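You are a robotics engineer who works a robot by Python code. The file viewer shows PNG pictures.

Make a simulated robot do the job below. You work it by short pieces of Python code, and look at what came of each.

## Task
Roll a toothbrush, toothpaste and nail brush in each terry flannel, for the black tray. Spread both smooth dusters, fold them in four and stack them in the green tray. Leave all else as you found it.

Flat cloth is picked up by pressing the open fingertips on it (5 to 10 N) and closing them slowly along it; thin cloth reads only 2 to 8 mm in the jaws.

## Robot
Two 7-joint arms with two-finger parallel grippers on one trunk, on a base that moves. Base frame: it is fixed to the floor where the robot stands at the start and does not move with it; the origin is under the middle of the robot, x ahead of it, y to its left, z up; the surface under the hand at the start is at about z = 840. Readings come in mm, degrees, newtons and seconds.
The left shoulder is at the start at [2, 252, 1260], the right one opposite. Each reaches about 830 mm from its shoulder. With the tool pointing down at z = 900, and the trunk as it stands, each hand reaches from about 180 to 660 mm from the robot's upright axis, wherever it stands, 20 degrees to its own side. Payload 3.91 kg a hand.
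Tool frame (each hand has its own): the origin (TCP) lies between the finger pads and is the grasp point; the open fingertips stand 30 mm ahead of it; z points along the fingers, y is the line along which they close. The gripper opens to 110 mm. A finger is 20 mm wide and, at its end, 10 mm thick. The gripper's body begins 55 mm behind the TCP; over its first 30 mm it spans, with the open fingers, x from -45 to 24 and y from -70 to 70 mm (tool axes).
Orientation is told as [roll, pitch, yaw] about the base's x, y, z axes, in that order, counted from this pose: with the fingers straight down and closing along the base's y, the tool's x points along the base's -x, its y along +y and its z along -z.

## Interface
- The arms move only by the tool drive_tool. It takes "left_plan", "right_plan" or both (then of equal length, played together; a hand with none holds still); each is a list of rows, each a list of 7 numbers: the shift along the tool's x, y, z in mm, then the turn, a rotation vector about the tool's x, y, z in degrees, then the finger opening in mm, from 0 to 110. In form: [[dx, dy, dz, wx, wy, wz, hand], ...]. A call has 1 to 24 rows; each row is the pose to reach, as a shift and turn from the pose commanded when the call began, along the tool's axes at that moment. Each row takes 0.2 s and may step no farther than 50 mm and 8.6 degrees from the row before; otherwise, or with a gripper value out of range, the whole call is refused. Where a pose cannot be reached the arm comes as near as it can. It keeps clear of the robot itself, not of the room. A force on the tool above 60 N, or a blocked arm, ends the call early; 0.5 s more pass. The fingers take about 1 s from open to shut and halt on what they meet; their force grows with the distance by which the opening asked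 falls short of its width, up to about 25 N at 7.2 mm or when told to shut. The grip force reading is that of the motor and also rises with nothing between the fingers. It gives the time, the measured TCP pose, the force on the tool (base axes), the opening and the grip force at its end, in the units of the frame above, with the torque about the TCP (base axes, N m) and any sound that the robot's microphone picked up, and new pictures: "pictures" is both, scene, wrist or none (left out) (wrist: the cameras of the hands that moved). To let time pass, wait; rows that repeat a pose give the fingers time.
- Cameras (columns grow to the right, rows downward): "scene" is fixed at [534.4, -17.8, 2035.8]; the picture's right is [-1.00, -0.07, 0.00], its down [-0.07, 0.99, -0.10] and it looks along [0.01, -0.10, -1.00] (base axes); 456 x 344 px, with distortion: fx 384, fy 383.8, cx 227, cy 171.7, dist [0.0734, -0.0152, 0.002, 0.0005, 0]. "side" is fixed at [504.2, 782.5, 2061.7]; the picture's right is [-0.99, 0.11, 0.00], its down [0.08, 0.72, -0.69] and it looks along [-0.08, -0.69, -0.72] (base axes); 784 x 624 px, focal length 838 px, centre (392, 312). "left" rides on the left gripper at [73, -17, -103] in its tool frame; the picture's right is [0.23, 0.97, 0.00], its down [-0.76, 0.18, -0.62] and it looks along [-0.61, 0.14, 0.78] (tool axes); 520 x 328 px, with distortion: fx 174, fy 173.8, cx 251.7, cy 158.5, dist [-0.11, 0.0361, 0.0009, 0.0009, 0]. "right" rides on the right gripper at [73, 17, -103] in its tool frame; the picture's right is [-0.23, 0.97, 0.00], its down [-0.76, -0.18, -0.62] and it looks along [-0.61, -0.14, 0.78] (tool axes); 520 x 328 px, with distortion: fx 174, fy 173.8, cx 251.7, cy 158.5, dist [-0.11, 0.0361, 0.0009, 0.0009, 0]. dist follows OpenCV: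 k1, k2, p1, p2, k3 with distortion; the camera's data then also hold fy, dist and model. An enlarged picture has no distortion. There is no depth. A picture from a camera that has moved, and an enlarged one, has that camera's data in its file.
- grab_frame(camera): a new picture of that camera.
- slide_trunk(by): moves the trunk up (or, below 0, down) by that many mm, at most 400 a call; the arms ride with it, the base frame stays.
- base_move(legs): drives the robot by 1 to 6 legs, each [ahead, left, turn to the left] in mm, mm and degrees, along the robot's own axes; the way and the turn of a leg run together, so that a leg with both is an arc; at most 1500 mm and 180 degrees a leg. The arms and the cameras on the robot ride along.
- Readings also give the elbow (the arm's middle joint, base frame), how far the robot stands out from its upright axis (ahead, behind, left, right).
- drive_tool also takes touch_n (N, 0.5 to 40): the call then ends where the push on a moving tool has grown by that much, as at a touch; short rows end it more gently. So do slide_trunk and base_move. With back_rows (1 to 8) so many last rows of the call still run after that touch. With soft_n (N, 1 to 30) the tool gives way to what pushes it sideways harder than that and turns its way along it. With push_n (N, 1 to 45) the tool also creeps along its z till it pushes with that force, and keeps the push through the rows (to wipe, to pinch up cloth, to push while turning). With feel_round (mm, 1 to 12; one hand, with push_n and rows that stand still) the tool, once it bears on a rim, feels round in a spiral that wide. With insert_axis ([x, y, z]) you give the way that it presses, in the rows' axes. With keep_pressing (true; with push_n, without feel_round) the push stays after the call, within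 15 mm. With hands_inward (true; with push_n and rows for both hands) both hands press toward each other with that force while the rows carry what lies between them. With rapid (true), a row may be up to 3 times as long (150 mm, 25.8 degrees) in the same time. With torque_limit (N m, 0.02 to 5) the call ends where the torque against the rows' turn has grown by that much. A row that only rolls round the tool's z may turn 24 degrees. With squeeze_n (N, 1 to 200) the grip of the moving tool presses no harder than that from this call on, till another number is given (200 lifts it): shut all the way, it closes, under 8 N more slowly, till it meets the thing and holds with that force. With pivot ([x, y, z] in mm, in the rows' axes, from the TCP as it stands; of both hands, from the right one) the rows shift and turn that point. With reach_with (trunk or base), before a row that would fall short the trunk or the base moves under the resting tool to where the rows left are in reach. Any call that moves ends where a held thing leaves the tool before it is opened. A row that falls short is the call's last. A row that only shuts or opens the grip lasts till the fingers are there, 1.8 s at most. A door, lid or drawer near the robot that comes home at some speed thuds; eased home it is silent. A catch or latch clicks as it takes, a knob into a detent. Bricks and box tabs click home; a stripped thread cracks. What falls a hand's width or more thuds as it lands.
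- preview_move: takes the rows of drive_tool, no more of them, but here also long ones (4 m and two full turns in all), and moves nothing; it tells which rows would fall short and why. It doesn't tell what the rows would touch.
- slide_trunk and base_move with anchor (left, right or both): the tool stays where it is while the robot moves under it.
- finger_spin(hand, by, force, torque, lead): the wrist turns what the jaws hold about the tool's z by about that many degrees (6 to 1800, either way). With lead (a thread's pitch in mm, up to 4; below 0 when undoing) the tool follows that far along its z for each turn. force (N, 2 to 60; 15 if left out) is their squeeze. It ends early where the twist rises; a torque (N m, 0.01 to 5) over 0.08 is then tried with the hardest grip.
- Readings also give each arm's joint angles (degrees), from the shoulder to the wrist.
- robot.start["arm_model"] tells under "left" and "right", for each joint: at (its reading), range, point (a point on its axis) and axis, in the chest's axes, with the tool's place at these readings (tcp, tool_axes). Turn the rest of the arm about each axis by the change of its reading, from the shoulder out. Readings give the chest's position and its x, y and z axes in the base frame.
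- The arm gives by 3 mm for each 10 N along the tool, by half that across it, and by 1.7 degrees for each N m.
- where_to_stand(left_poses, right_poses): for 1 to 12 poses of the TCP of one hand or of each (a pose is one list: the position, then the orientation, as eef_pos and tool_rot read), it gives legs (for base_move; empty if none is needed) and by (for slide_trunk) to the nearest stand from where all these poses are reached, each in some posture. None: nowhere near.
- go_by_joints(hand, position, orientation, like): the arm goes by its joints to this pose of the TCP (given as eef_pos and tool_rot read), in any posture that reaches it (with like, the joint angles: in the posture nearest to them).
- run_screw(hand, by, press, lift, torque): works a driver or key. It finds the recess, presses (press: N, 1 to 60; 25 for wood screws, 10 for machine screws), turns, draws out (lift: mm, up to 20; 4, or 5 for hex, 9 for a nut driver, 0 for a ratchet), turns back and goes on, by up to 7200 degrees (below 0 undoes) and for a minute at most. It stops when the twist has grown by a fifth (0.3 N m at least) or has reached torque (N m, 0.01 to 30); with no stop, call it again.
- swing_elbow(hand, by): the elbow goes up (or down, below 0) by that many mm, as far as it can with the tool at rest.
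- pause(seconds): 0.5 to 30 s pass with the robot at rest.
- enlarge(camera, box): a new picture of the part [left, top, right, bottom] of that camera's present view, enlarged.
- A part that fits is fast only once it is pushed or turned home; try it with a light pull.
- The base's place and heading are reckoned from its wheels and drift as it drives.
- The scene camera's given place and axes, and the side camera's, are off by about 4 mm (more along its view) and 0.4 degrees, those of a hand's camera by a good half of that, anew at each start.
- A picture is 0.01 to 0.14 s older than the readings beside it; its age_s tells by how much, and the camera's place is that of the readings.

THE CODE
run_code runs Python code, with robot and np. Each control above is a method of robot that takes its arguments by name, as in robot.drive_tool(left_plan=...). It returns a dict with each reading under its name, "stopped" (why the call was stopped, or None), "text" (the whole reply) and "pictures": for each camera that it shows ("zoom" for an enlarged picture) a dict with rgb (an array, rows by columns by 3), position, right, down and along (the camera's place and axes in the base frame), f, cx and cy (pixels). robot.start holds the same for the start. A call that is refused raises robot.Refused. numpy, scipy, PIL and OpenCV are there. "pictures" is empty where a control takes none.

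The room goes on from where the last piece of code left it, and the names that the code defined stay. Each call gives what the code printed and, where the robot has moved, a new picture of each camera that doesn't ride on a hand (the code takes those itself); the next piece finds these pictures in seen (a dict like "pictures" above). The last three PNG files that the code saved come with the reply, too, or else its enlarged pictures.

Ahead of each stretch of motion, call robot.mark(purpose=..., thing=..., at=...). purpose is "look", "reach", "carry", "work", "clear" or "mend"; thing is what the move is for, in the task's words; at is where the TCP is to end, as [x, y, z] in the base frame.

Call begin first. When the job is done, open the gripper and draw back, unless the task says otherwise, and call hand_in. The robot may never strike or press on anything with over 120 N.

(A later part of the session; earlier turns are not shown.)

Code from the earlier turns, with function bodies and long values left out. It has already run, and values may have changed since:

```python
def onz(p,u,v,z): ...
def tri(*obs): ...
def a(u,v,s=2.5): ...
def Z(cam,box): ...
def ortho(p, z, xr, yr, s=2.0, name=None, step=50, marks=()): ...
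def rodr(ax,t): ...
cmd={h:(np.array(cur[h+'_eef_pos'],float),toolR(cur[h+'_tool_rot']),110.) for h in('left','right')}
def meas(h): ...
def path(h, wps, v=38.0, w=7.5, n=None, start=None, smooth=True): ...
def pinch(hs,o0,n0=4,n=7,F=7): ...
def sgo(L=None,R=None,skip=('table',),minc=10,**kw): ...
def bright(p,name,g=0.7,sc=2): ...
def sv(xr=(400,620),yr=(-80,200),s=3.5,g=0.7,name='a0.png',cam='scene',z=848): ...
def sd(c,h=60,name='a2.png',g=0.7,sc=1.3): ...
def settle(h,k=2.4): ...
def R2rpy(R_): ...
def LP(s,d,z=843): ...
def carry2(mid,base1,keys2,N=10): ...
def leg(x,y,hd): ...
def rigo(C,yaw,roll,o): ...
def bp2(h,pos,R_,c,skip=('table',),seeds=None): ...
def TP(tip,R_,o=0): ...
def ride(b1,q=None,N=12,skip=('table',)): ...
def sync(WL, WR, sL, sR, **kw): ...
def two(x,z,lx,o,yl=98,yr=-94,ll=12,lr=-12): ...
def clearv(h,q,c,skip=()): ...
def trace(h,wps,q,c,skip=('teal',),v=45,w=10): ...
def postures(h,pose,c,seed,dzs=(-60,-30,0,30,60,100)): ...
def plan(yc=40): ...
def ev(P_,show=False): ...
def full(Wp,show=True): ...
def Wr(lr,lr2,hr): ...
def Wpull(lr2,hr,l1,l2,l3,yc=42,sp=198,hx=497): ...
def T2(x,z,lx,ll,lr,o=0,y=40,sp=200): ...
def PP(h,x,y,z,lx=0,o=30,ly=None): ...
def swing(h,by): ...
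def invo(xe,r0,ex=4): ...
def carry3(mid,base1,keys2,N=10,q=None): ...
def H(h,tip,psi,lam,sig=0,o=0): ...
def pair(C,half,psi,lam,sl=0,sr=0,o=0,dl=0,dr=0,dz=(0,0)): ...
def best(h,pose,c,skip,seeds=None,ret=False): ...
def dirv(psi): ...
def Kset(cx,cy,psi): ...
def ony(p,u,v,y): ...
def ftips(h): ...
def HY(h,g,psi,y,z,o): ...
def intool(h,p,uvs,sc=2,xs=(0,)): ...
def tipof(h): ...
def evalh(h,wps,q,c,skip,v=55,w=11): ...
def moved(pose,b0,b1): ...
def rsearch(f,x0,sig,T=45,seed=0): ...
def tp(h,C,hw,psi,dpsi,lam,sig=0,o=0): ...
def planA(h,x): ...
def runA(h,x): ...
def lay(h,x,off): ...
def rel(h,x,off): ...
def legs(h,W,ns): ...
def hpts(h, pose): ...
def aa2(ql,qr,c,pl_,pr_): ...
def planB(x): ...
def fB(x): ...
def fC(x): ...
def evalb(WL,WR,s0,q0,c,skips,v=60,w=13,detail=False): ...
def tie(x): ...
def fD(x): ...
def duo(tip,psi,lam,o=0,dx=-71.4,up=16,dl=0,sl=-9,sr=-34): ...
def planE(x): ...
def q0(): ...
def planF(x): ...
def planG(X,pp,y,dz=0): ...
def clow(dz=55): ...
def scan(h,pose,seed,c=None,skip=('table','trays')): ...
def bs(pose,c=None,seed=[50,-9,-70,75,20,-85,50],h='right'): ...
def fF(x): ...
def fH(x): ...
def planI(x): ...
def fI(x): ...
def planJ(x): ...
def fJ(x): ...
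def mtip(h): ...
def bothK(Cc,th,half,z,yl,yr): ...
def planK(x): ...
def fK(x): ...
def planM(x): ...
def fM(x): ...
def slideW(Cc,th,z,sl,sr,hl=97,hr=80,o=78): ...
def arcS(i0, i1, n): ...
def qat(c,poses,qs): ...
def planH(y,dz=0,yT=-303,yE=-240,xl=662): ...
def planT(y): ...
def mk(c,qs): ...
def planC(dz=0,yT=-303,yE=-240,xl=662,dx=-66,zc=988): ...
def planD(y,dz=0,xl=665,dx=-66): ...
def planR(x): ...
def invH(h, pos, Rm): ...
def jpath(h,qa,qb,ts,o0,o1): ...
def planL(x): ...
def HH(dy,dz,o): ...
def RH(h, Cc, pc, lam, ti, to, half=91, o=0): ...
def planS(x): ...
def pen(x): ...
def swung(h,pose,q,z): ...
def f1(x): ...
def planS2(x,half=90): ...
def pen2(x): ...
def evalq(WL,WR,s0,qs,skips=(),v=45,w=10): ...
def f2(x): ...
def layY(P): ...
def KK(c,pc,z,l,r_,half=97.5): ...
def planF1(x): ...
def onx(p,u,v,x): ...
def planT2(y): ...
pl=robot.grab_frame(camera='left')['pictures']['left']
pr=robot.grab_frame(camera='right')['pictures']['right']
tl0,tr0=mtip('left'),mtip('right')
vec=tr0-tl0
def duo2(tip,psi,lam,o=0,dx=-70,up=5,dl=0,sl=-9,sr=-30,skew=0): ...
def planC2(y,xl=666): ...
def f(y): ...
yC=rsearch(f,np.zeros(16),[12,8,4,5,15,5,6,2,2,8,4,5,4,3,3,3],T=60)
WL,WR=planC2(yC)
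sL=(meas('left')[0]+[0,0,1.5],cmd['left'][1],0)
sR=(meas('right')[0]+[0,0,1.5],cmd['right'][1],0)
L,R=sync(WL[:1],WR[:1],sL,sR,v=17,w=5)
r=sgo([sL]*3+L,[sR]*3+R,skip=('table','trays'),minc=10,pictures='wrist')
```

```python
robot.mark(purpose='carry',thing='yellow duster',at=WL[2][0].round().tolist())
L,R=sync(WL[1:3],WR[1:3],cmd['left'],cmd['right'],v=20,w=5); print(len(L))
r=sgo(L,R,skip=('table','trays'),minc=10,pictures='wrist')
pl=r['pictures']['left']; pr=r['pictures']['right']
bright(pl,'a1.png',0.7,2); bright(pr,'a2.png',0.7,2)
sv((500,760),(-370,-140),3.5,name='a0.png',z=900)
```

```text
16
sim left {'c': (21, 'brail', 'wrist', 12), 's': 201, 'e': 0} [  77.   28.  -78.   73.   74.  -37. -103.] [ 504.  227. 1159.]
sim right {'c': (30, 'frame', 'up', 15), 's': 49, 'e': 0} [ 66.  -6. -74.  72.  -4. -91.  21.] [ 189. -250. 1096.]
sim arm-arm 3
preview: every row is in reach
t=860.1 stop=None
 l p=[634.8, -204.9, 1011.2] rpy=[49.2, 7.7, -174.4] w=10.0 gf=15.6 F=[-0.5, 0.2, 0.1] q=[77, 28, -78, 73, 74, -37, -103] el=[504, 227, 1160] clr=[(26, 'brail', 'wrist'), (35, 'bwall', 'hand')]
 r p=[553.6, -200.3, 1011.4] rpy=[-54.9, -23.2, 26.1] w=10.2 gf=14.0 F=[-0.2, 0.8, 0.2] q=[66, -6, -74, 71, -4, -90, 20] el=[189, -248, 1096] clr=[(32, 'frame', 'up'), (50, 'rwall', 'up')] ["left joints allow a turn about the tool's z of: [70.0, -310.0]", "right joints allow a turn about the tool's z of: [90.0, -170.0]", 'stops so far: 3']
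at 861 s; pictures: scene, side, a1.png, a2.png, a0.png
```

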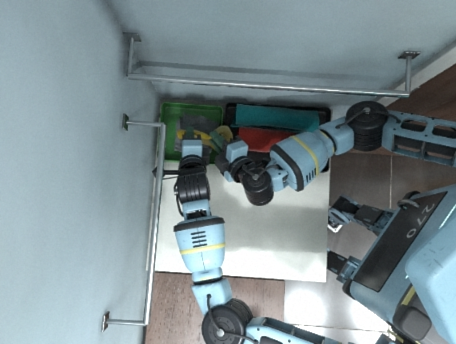

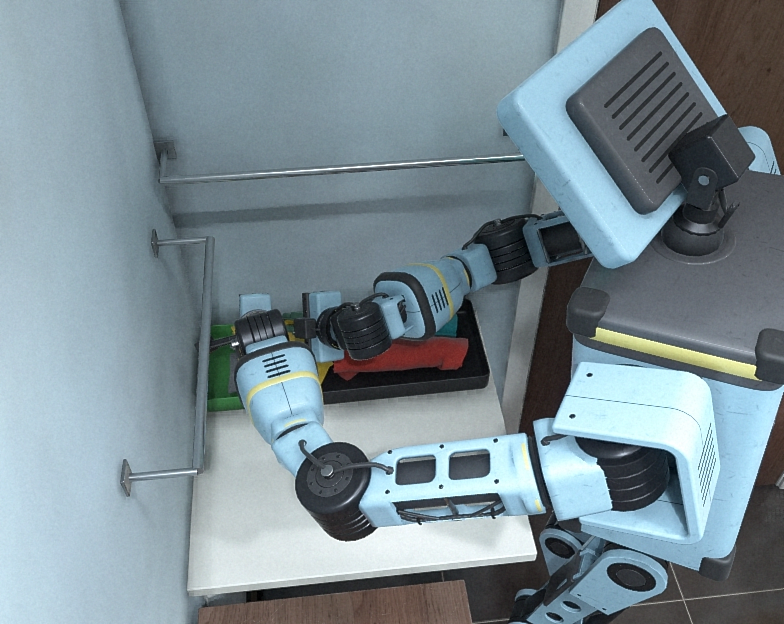

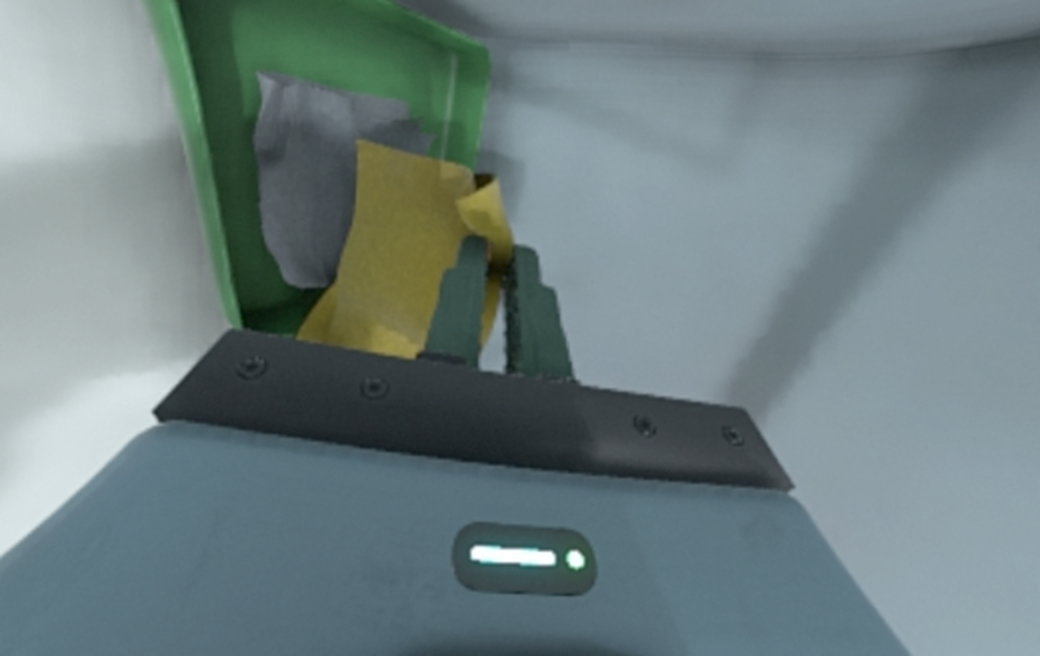

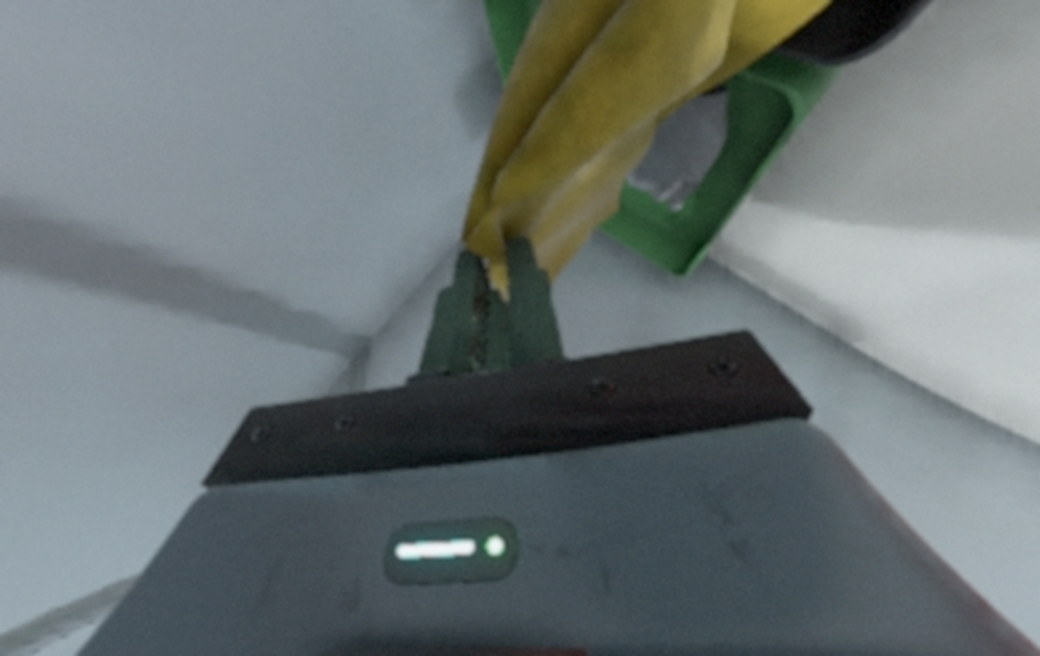

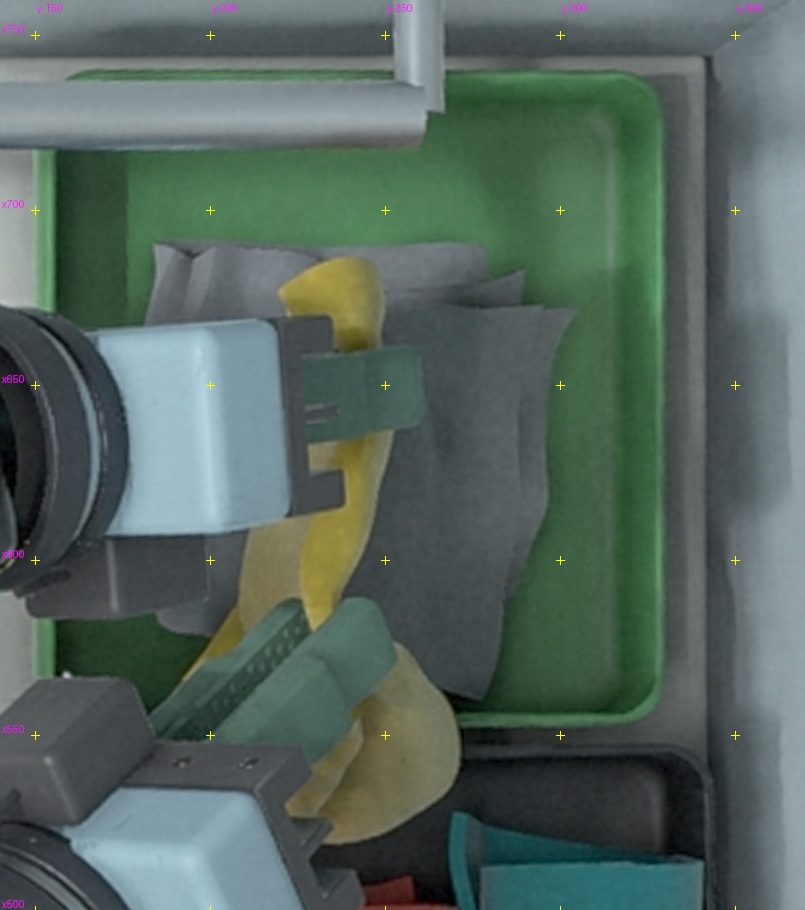

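```python
pd=sd([570,-215,930],100,'a0.png',g=0.8)
zr=Z('right',[200,0,480,180]); bright(zr,'a2.png',0.6,2)
zl=Z('left',[110,40,300,190]); bright(zl,'a1.png',0.6,2)
for z in (870,885,900): print(z,'L far corner',onz(pl,*a(357,141,2),z).round(),onz(pl,*a(333,283,2),z).round(),onz(pl,*a(298,338,2),z).round(),'R',onz(pr,*a(618,208,2),z).round(),onz(pr,*a(830,3,2),z).round(),onz(pr,*a(722,65,2),z).round())
print(tri((pl,*a(357,141,2)),(pr,*a(618,208,2))))
```

```text
870 L far corner [ 670. -228.  870.] [ 581. -211.  870.] [ 547. -185.  870.] R [ 704. -237.  870.] [ 530. -172.  870.] [ 557. -196.  870.]
885 L far corner [ 672. -220.  885.] [ 589. -204.  885.] [ 557. -179.  885.] R [ 678. -228.  885.] [ 521. -170.  885.] [ 546. -192.  885.]
900 L far corner [ 673. -211.  900.] [ 597. -196.  900.] [ 568. -174.  900.] R [ 652. -220.  900.] [ 511. -168.  900.] [ 534. -188.  900.]
(array([ 671.7, -223.1,  886.8]), [3.8, 3.8])
at 861 s; pictures: a0.png, a2.png, a1.png
```

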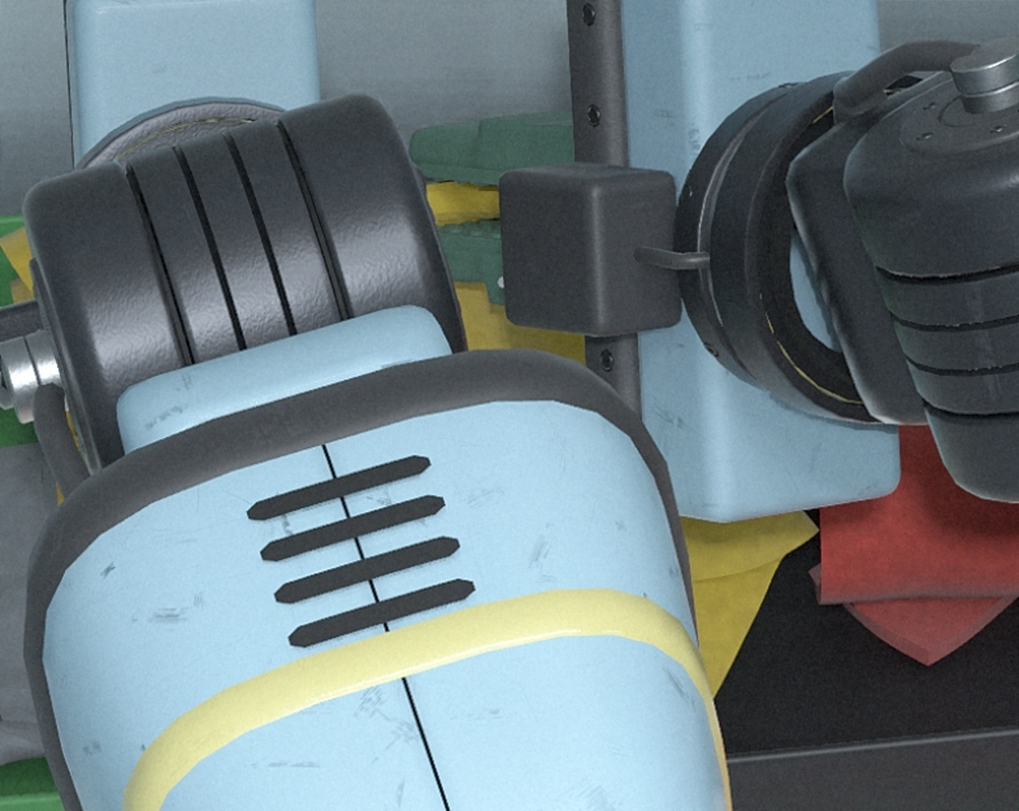

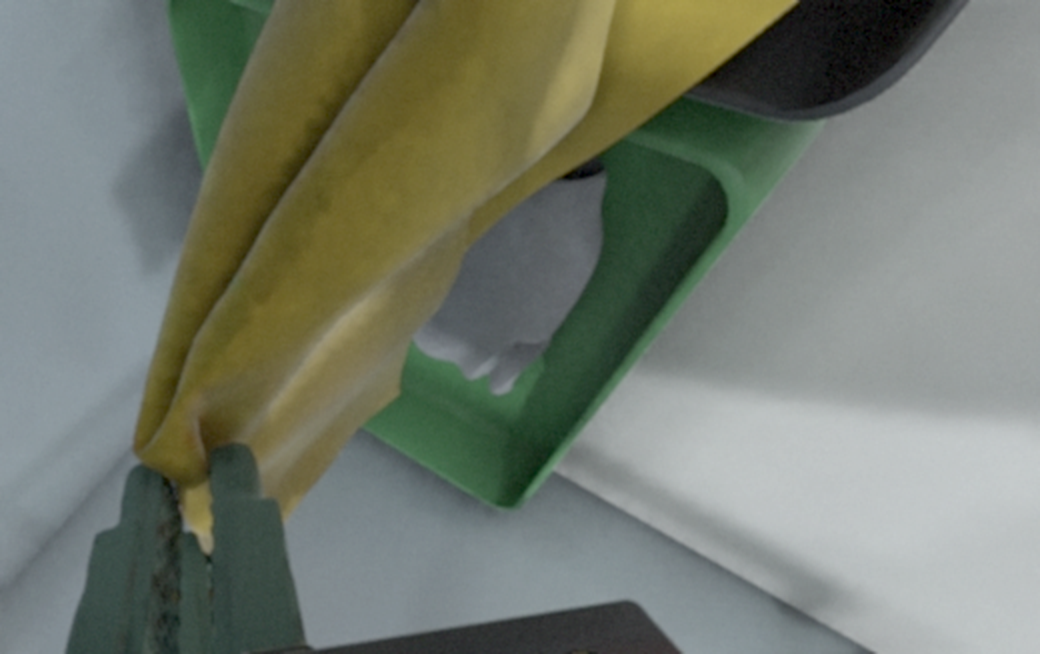

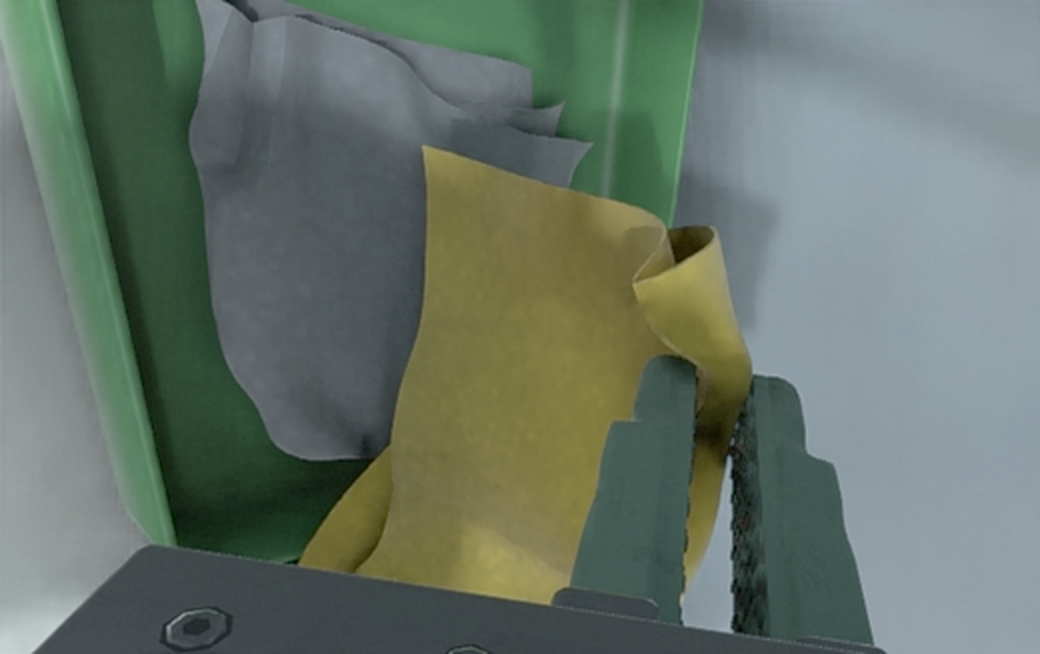

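```python
def planB(y):
    K=[duo2([600+y[0],-110,1012],-98+y[1],-24+y[2],up=6,sl=-12+y[6],sr=-35,skew=-3),
       duo2([570+y[3],10,1020],-92+y[4],-10+y[5],up=5,sl=-11+y[6],sr=-34,skew=-4)]
    return [k[0] for k in K],[k[1] for k in K]
def f(y):
    if abs(y[6])>5: return -1e9
    WL,WR=planB(y); o,Q=evalq(WL,WR,cmd,q0(),('table','trays'))
    return min(o.min(),30)+0.3*np.minimum(o,33).mean()-0.03*np.abs(y).sum()-0.6*np.maximum(0,-104-Q[:,[5,12]]).sum()
yB=rsearch(f,np.zeros(7),[15,6,8,15,6,8,3],T=40); print(yB.round())
WL,WR=planB(yB); evalb(WL,WR,cmd,q0(),None,('table','trays'),v=25,w=6,detail=True);
```

```text
evals 392 score 39.0
[-3.  9. -0.  0.  1.  8. -2.]
0 (29, 'brail wrist') (37, 'frame up') 34 [87, 39, -85, 98, 65, -67, -81] [60, -8, -64, 88, 7, -98, 24] [180, -229, 1073]
1 (47, 'brail hand') (25, 'j2') 34 [93, 47, -90, 109, 74, -88, -86] [71, -11, -76, 90, 33, -92, 57] [211, -230, 1127]
at 861 s; pictures: none, as the robot has not moved
```

```python
robot.mark(purpose='mend',thing='yellow duster',at=WL[-1][0].round().tolist())
L,R=sync(WL,WR,cmd['left'],cmd['right'],v=20,w=5); print(len(L))
r=sgo(L,R,skip=('table','trays'),minc=10,pictures='wrist')
pl=r['pictures']['left']; pr=r['pictures']['right']
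bright(pl,'a1.png',0.7,2); bright(pr,'a2.png',0.7,2)
sd([530,10,920],130,'a0.png',g=0.8)
```

```text
12
sim left {'c': (24, 'brail', 'wrist', 0), 's': 207, 'e': 0} [ 93.  47. -89. 109.  74. -88. -86.] [ 518.  327. 1243.]
sim right {'c': (32, 'frame', 'up', 0), 's': 87, 'e': 0} [ 73. -10. -77.  90.  35. -91.  58.] [ 213. -234. 1134.]
sim arm-arm 10
preview: every row is in reach
t=864.5 stop=None
 l p=[563.5, 11.4, 1049.6] rpy=[1.7, 12.8, 178.9] w=10.0 gf=15.4 F=[-0.5, -0.6, 0.1] q=[93, 47, -89, 109, 74, -88, -86] el=[519, 327, 1243] clr=[(32, 'brail', 'hand'), (114, 'bwall', 'hand')]
 r p=[484.9, 9.0, 1048.4] rpy=[-2.5, -33.8, 0.0] w=9.5 gf=14.5 F=[-0.5, 0.3, 0.1] q=[74, -10, -78, 90, 36, -90, 59] el=[215, -234, 1138] clr=[(49, 'frame', 'up'), (50, 'rrail', 'up')] ["left joints allow a turn about the tool's z of: [90.0, -270.0]", "right joints allow a turn about the tool's z of: [60.0, -160.0]", 'stops so far: 3']
at 866 s; pictures: scene, side, a1.png, a2.png, a0.png
```

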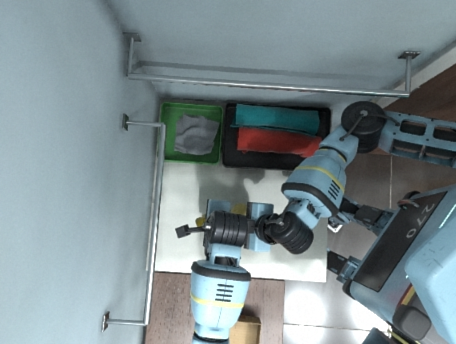

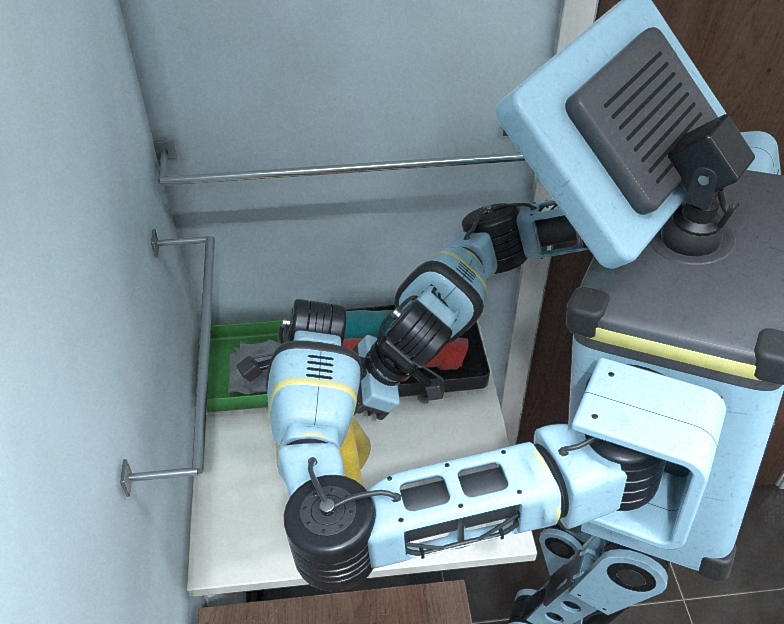

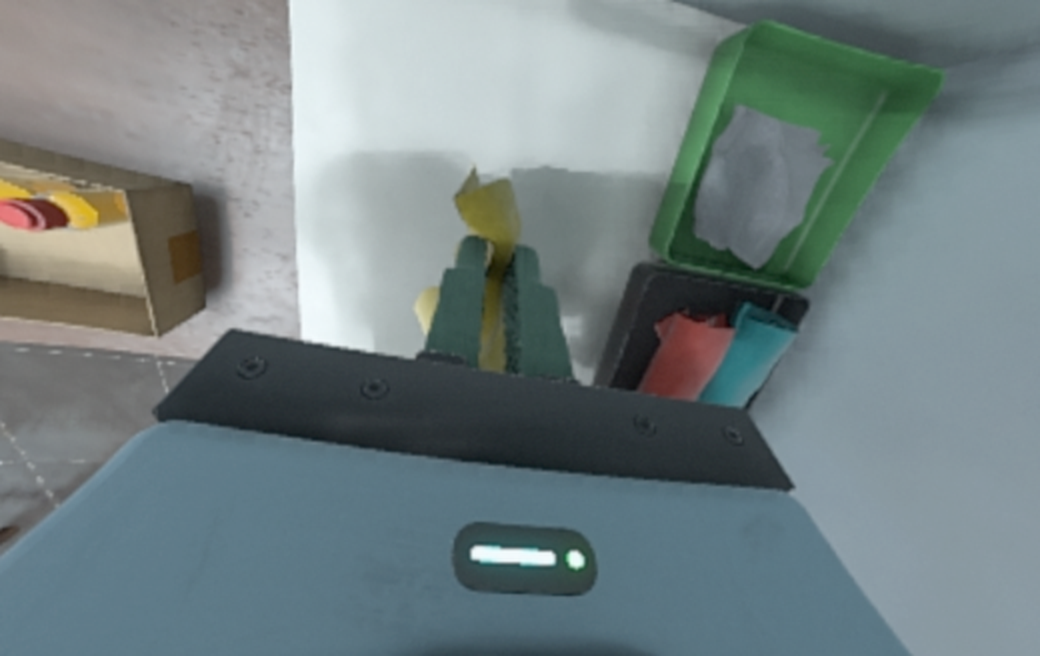

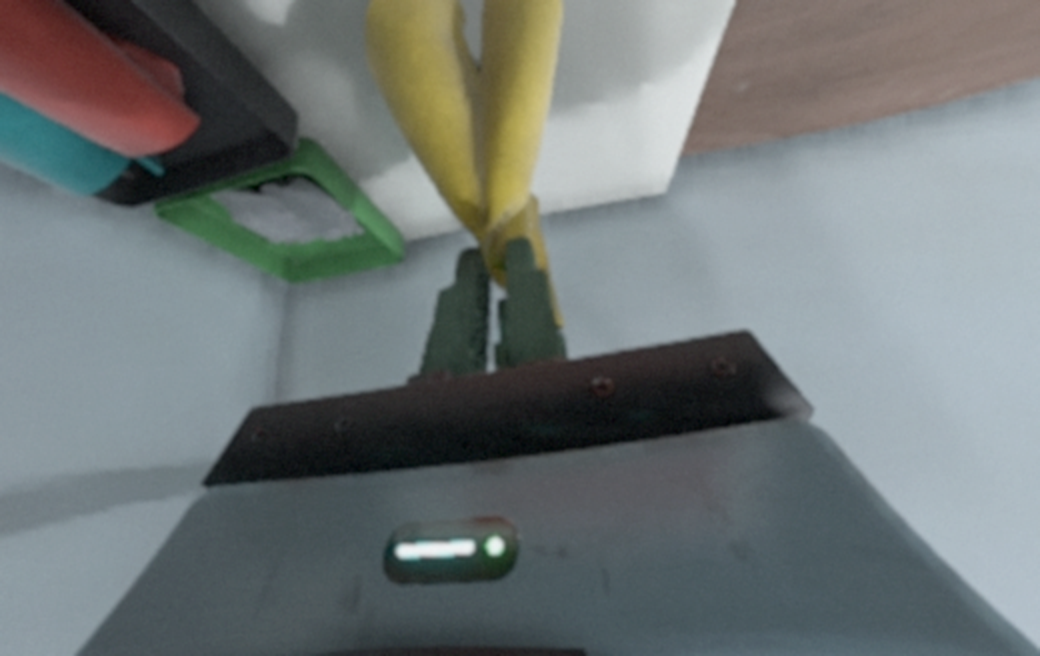

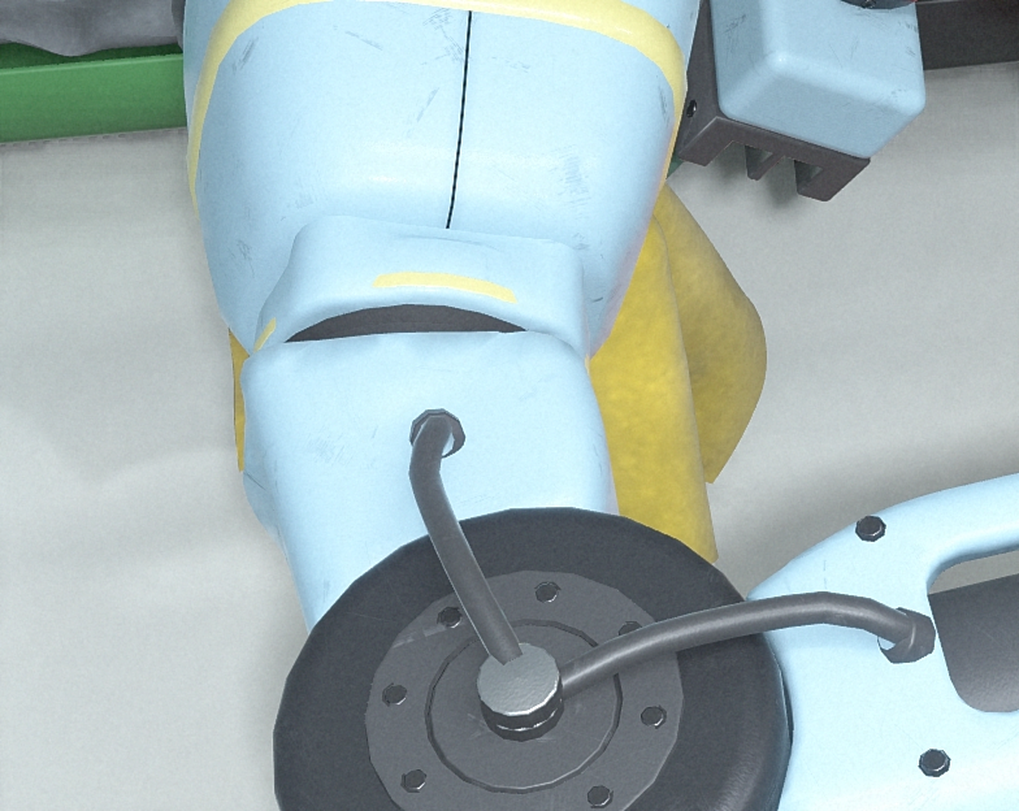

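```python
def dz_(K,dzr,half=None):
    return K[0],(K[1][0]+[0,0,dzr],K[1][1],K[1][2])
def planO(y):
    K=[duo2([505,12,1012],-103,y[0],up=5,sl=-9,sr=-31+y[2],skew=-4),
       duo2([499,12,985],-105,y[1],up=-3,sl=-13,sr=-35+y[2],skew=-4),
       duo2([499,12,950],-105,0,up=-10,sl=-17,sr=-37+y[2],skew=-4,dx=-69),
       duo2([499,12,900],-105,0,up=-5,sl=-13,sr=-33+y[2],skew=-4),
       duo2([499,12,848],-105,0,up=5,sl=-8,sr=-26+y[2],skew=-4)]
    return [k[0] for k in K],[k[1] for k in K]
WL,WR=planO(np.zeros(3)); evalb(WL,WR,cmd,q0(),None,('table','trays'),v=25,w=6,detail=True);
```

```text
0 (54, 'err') (23, 'j2') 35 [92, 46, -90, 118, 77, -89, -88] [77, -11, -85, 100, 40, -99, 82] [220, -236, 1152]
1 (54, 'err') (27, 'j2') 37 [90, 46, -93, 121, 69, -87, -86] [74, -10, -91, 101, 33, -97, 88] [213, -233, 1134]
2 (54, 'err') (29, 'j2') 35 [86, 46, -96, 122, 59, -84, -83] [71, -10, -96, 99, 27, -93, 90] [205, -232, 1115]
3 (54, 'err') (31, 'j2') 35 [82, 44, -98, 116, 58, -79, -85] [68, -10, -98, 93, 28, -88, 88] [197, -228, 1098]
4 (54, 'err') (26, 'j2') 30 [77, 42, -100, 108, 60, -73, -90] [65, -11, -98, 86, 33, -83, 84] [192, -219, 1085]
at 866 s; pictures: none, as the robot has not moved
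```

```python
robot.mark(purpose='mend',thing='yellow duster',at=WL[2][0].round().tolist())
L,R=sync(WL[:3],WR[:3],cmd['left'],cmd['right'],v=15,w=4); print(len(L))
r=sgo(L,R,skip=('table','trays'),minc=10,pictures='wrist')
pl=r['pictures']['left']; pr=r['pictures']['right']
bright(pl,'a1.png',0.7,2); bright(pr,'a2.png',0.7,2)
sd([450,20,880],130,'a0.png',g=0.8)
```

```text
11
sim left {'c': (42, 'brail', 'hand', 0), 's': 190, 'e': 0.2} [ 86.  46. -96. 122.  59. -84. -83.] [ 516.  323. 1209.]
sim right {'c': (50, 'frame', 'up', 0), 's': 75, 'e': 0} [ 68. -10. -94.  99.  25. -94.  87.] [ 198. -230. 1101.]
sim arm-arm 8
preview: every row is in reach
t=868.7 stop=None
 l p=[490.5, 14.6, 979.2] rpy=[-0.3, 17.1, 164.7] w=10.0 gf=15.6 F=[-0.1, -0.6, 0.1] q=[87, 46, -97, 122, 59, -84, -82] el=[516, 322, 1210] clr=[(117, 'brail', 'up'), (180, 'bwall', 'up')]
 r p=[414.8, 30.4, 962.4] rpy=[-0.3, -36.7, -14.8] w=9.5 gf=14.3 F=[-0.5, 0.7, 0.6] q=[64, -10, -91, 98, 21, -96, 82] el=[189, -224, 1082] clr=[(56, 'frame', 'up'), (74, 'rwall', 'up')] ["left joints allow a turn about the tool's z of: [110.0, -280.0]", "right joints allow a turn about the tool's z of: [60.0, -130.0]", 'stops so far: 3']
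at 869 s; pictures: scene, side, a1.png, a2.png, a0.png
```

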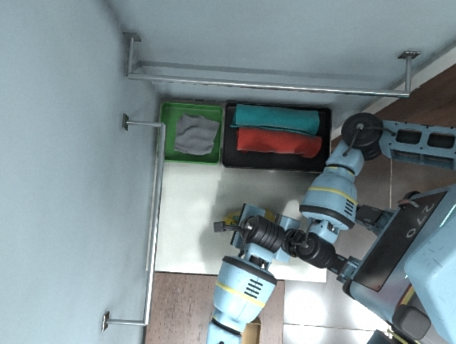

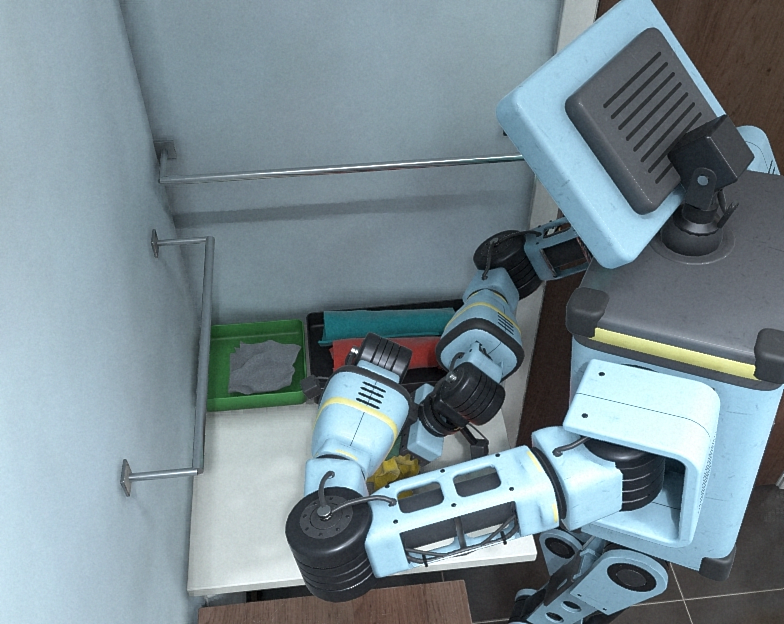

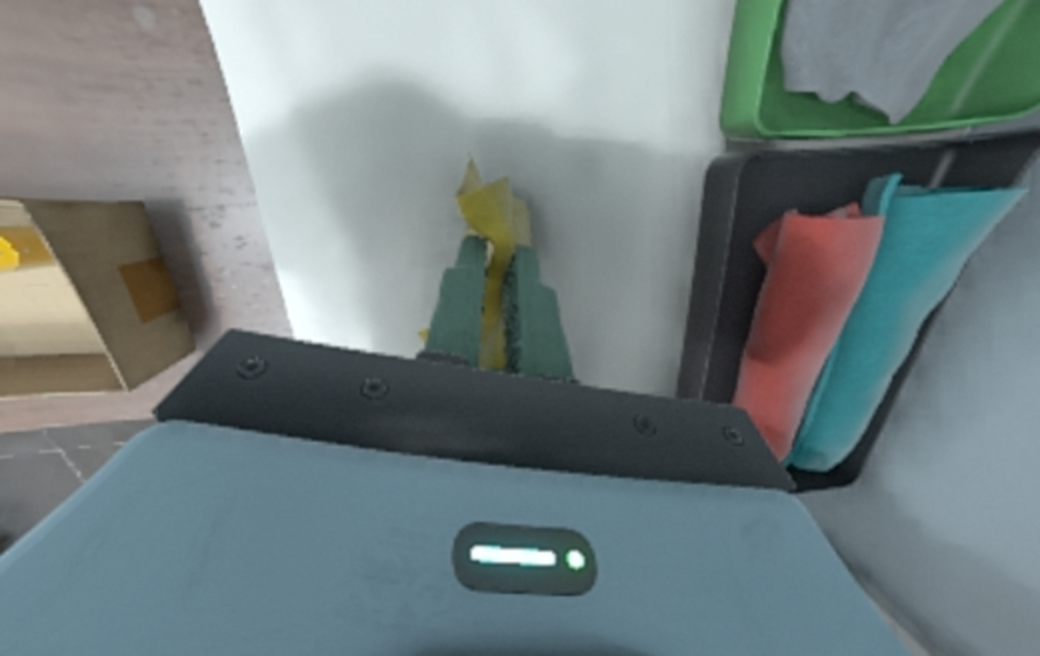

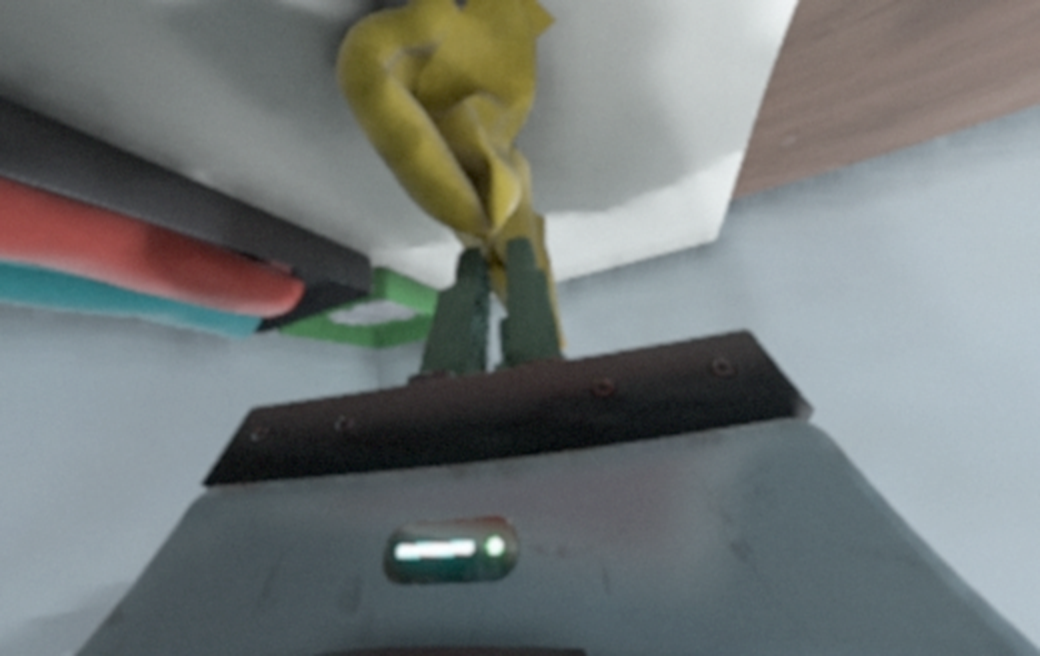

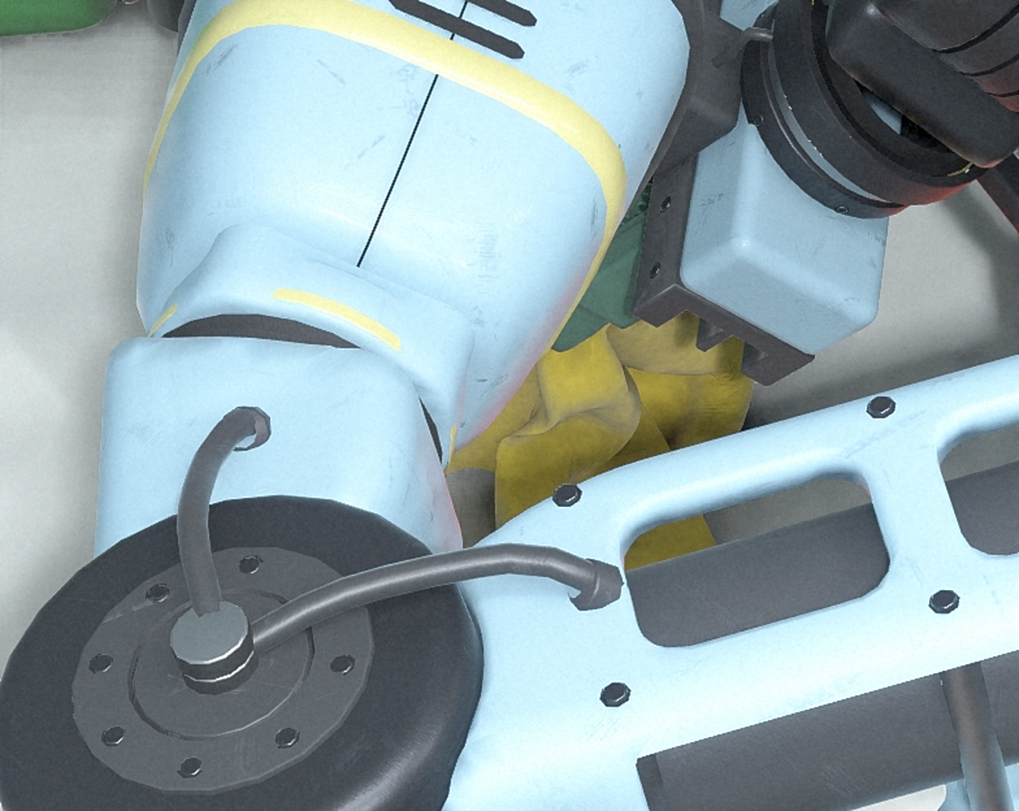

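```python
zl=Z('left',[195,60,305,150]); bright(zl,'a1.png',0.7,2)
ps=sv((440,600),(-70,90),5.5,name='a0.png',z=850,g=0.8)
print(mtip('left'),mtip('right'))
for z in (841,850,860): print(z,onz(pl,*a(470,157,2),z).round(),onz(pl,*a(527,205,2),z).round(),onz(pl,*a(530,245,2),z).round(),onz(pl,*a(420,333,2),z).round())
```

```text
[499.04989557  12.42386402 950.52660261] [432.09357634  25.66837095 938.34706039]
841 [549.  27. 841.] [514. -12. 841.] [485. -14. 841.] [419.  77. 841.]
850 [548.  26. 850.] [515. -11. 850.] [487. -12. 850.] [423.  75. 850.]
860 [548.  26. 860.] [516. -10. 860.] [489. -11. 860.] [428.  73. 860.]
at 869 s; pictures: a1.png, a0.png
```

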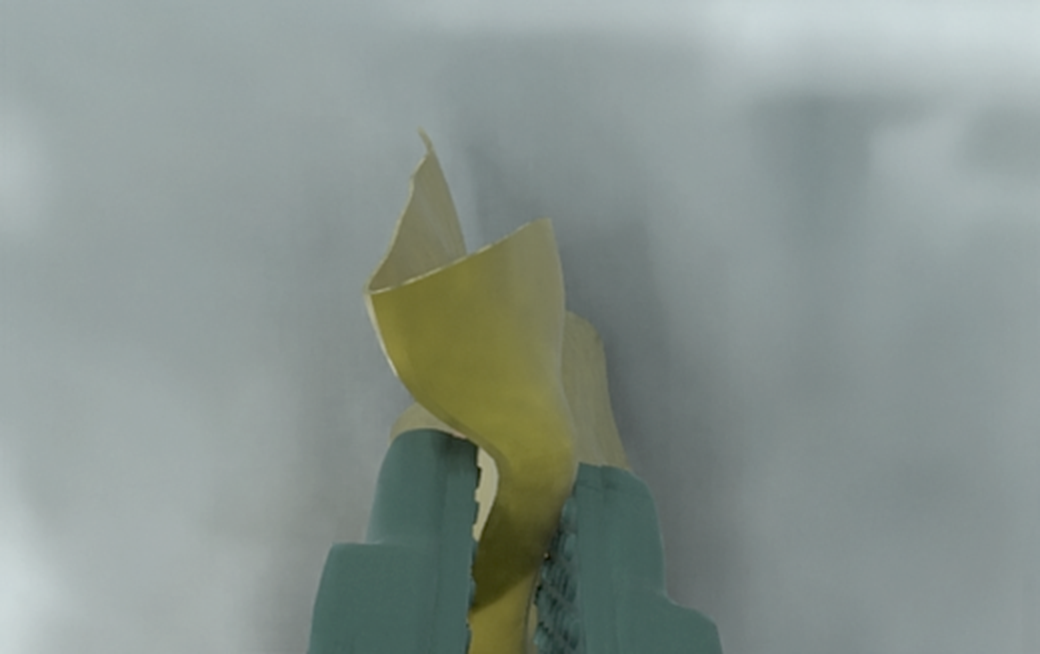

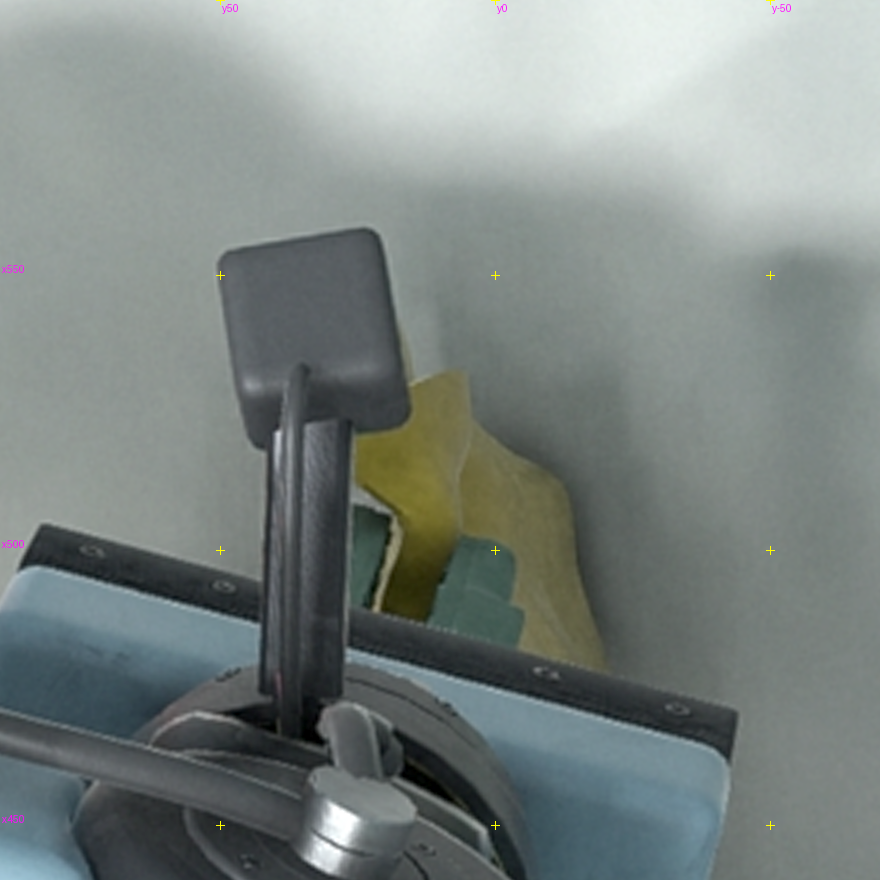

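```python
K=duo2([499,12,915],-105,0,up=4,sl=-10,sr=-30,skew=-4)
robot.mark(purpose='mend',thing='yellow duster',at=K[0][0].round().tolist())
L=path('left',[K[0]],n=5); R=path('right',[K[1]],n=5)
r=sgo(L,R,skip=('table','trays'),minc=10,pictures='wrist')
pl=r['pictures']['left']; pr=r['pictures']['right']
bright(pr,'a2.png',0.7,2)
zl=Z('left',[165,50,335,170]); bright(zl,'a1.png',0.7,2)
ps=sv((400,600),(-90,110),4.5,name='a0.png',z=850,g=0.8)
```

```text
sim left {'c': (110, 'brail', 'fore', 4), 's': 194, 'e': 0.1} [ 84.  45. -97. 115.  64. -80. -88.] [ 514.  319. 1195.]
sim right {'c': (57, 'frame', 'up', 0), 's': 80, 'e': 0.1} [ 63. -10. -89.  94.  26. -94.  79.] [ 187. -220. 1077.]
sim arm-arm 8
preview: every row is in reach
t=870.6 stop=None
 l p=[493.8, 13.7, 944.9] rpy=[-0.1, 10.1, 164.9] w=10.0 gf=15.5 F=[-0.3, -0.2, 0.0] q=[83, 45, -97, 115, 64, -80, -88] el=[514, 319, 1195] clr=[(110, 'brail', 'fore'), (166, 'black', 'hand')]
 r p=[416.6, 30.3, 943.8] rpy=[-0.3, -30.0, -14.8] w=9.5 gf=14.4 F=[-0.3, 0.8, 0.1] q=[62, -10, -88, 94, 26, -94, 79] el=[186, -218, 1076] clr=[(62, 'frame', 'up'), (80, 'rwall', 'up')] ["left joints allow a turn about the tool's z of: [90.0, -290.0]", "right joints allow a turn about the tool's z of: [60.0, -160.0]", 'stops so far: 3']
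at 871 s; pictures: scene, side, a2.png, a1.png, a0.png
```

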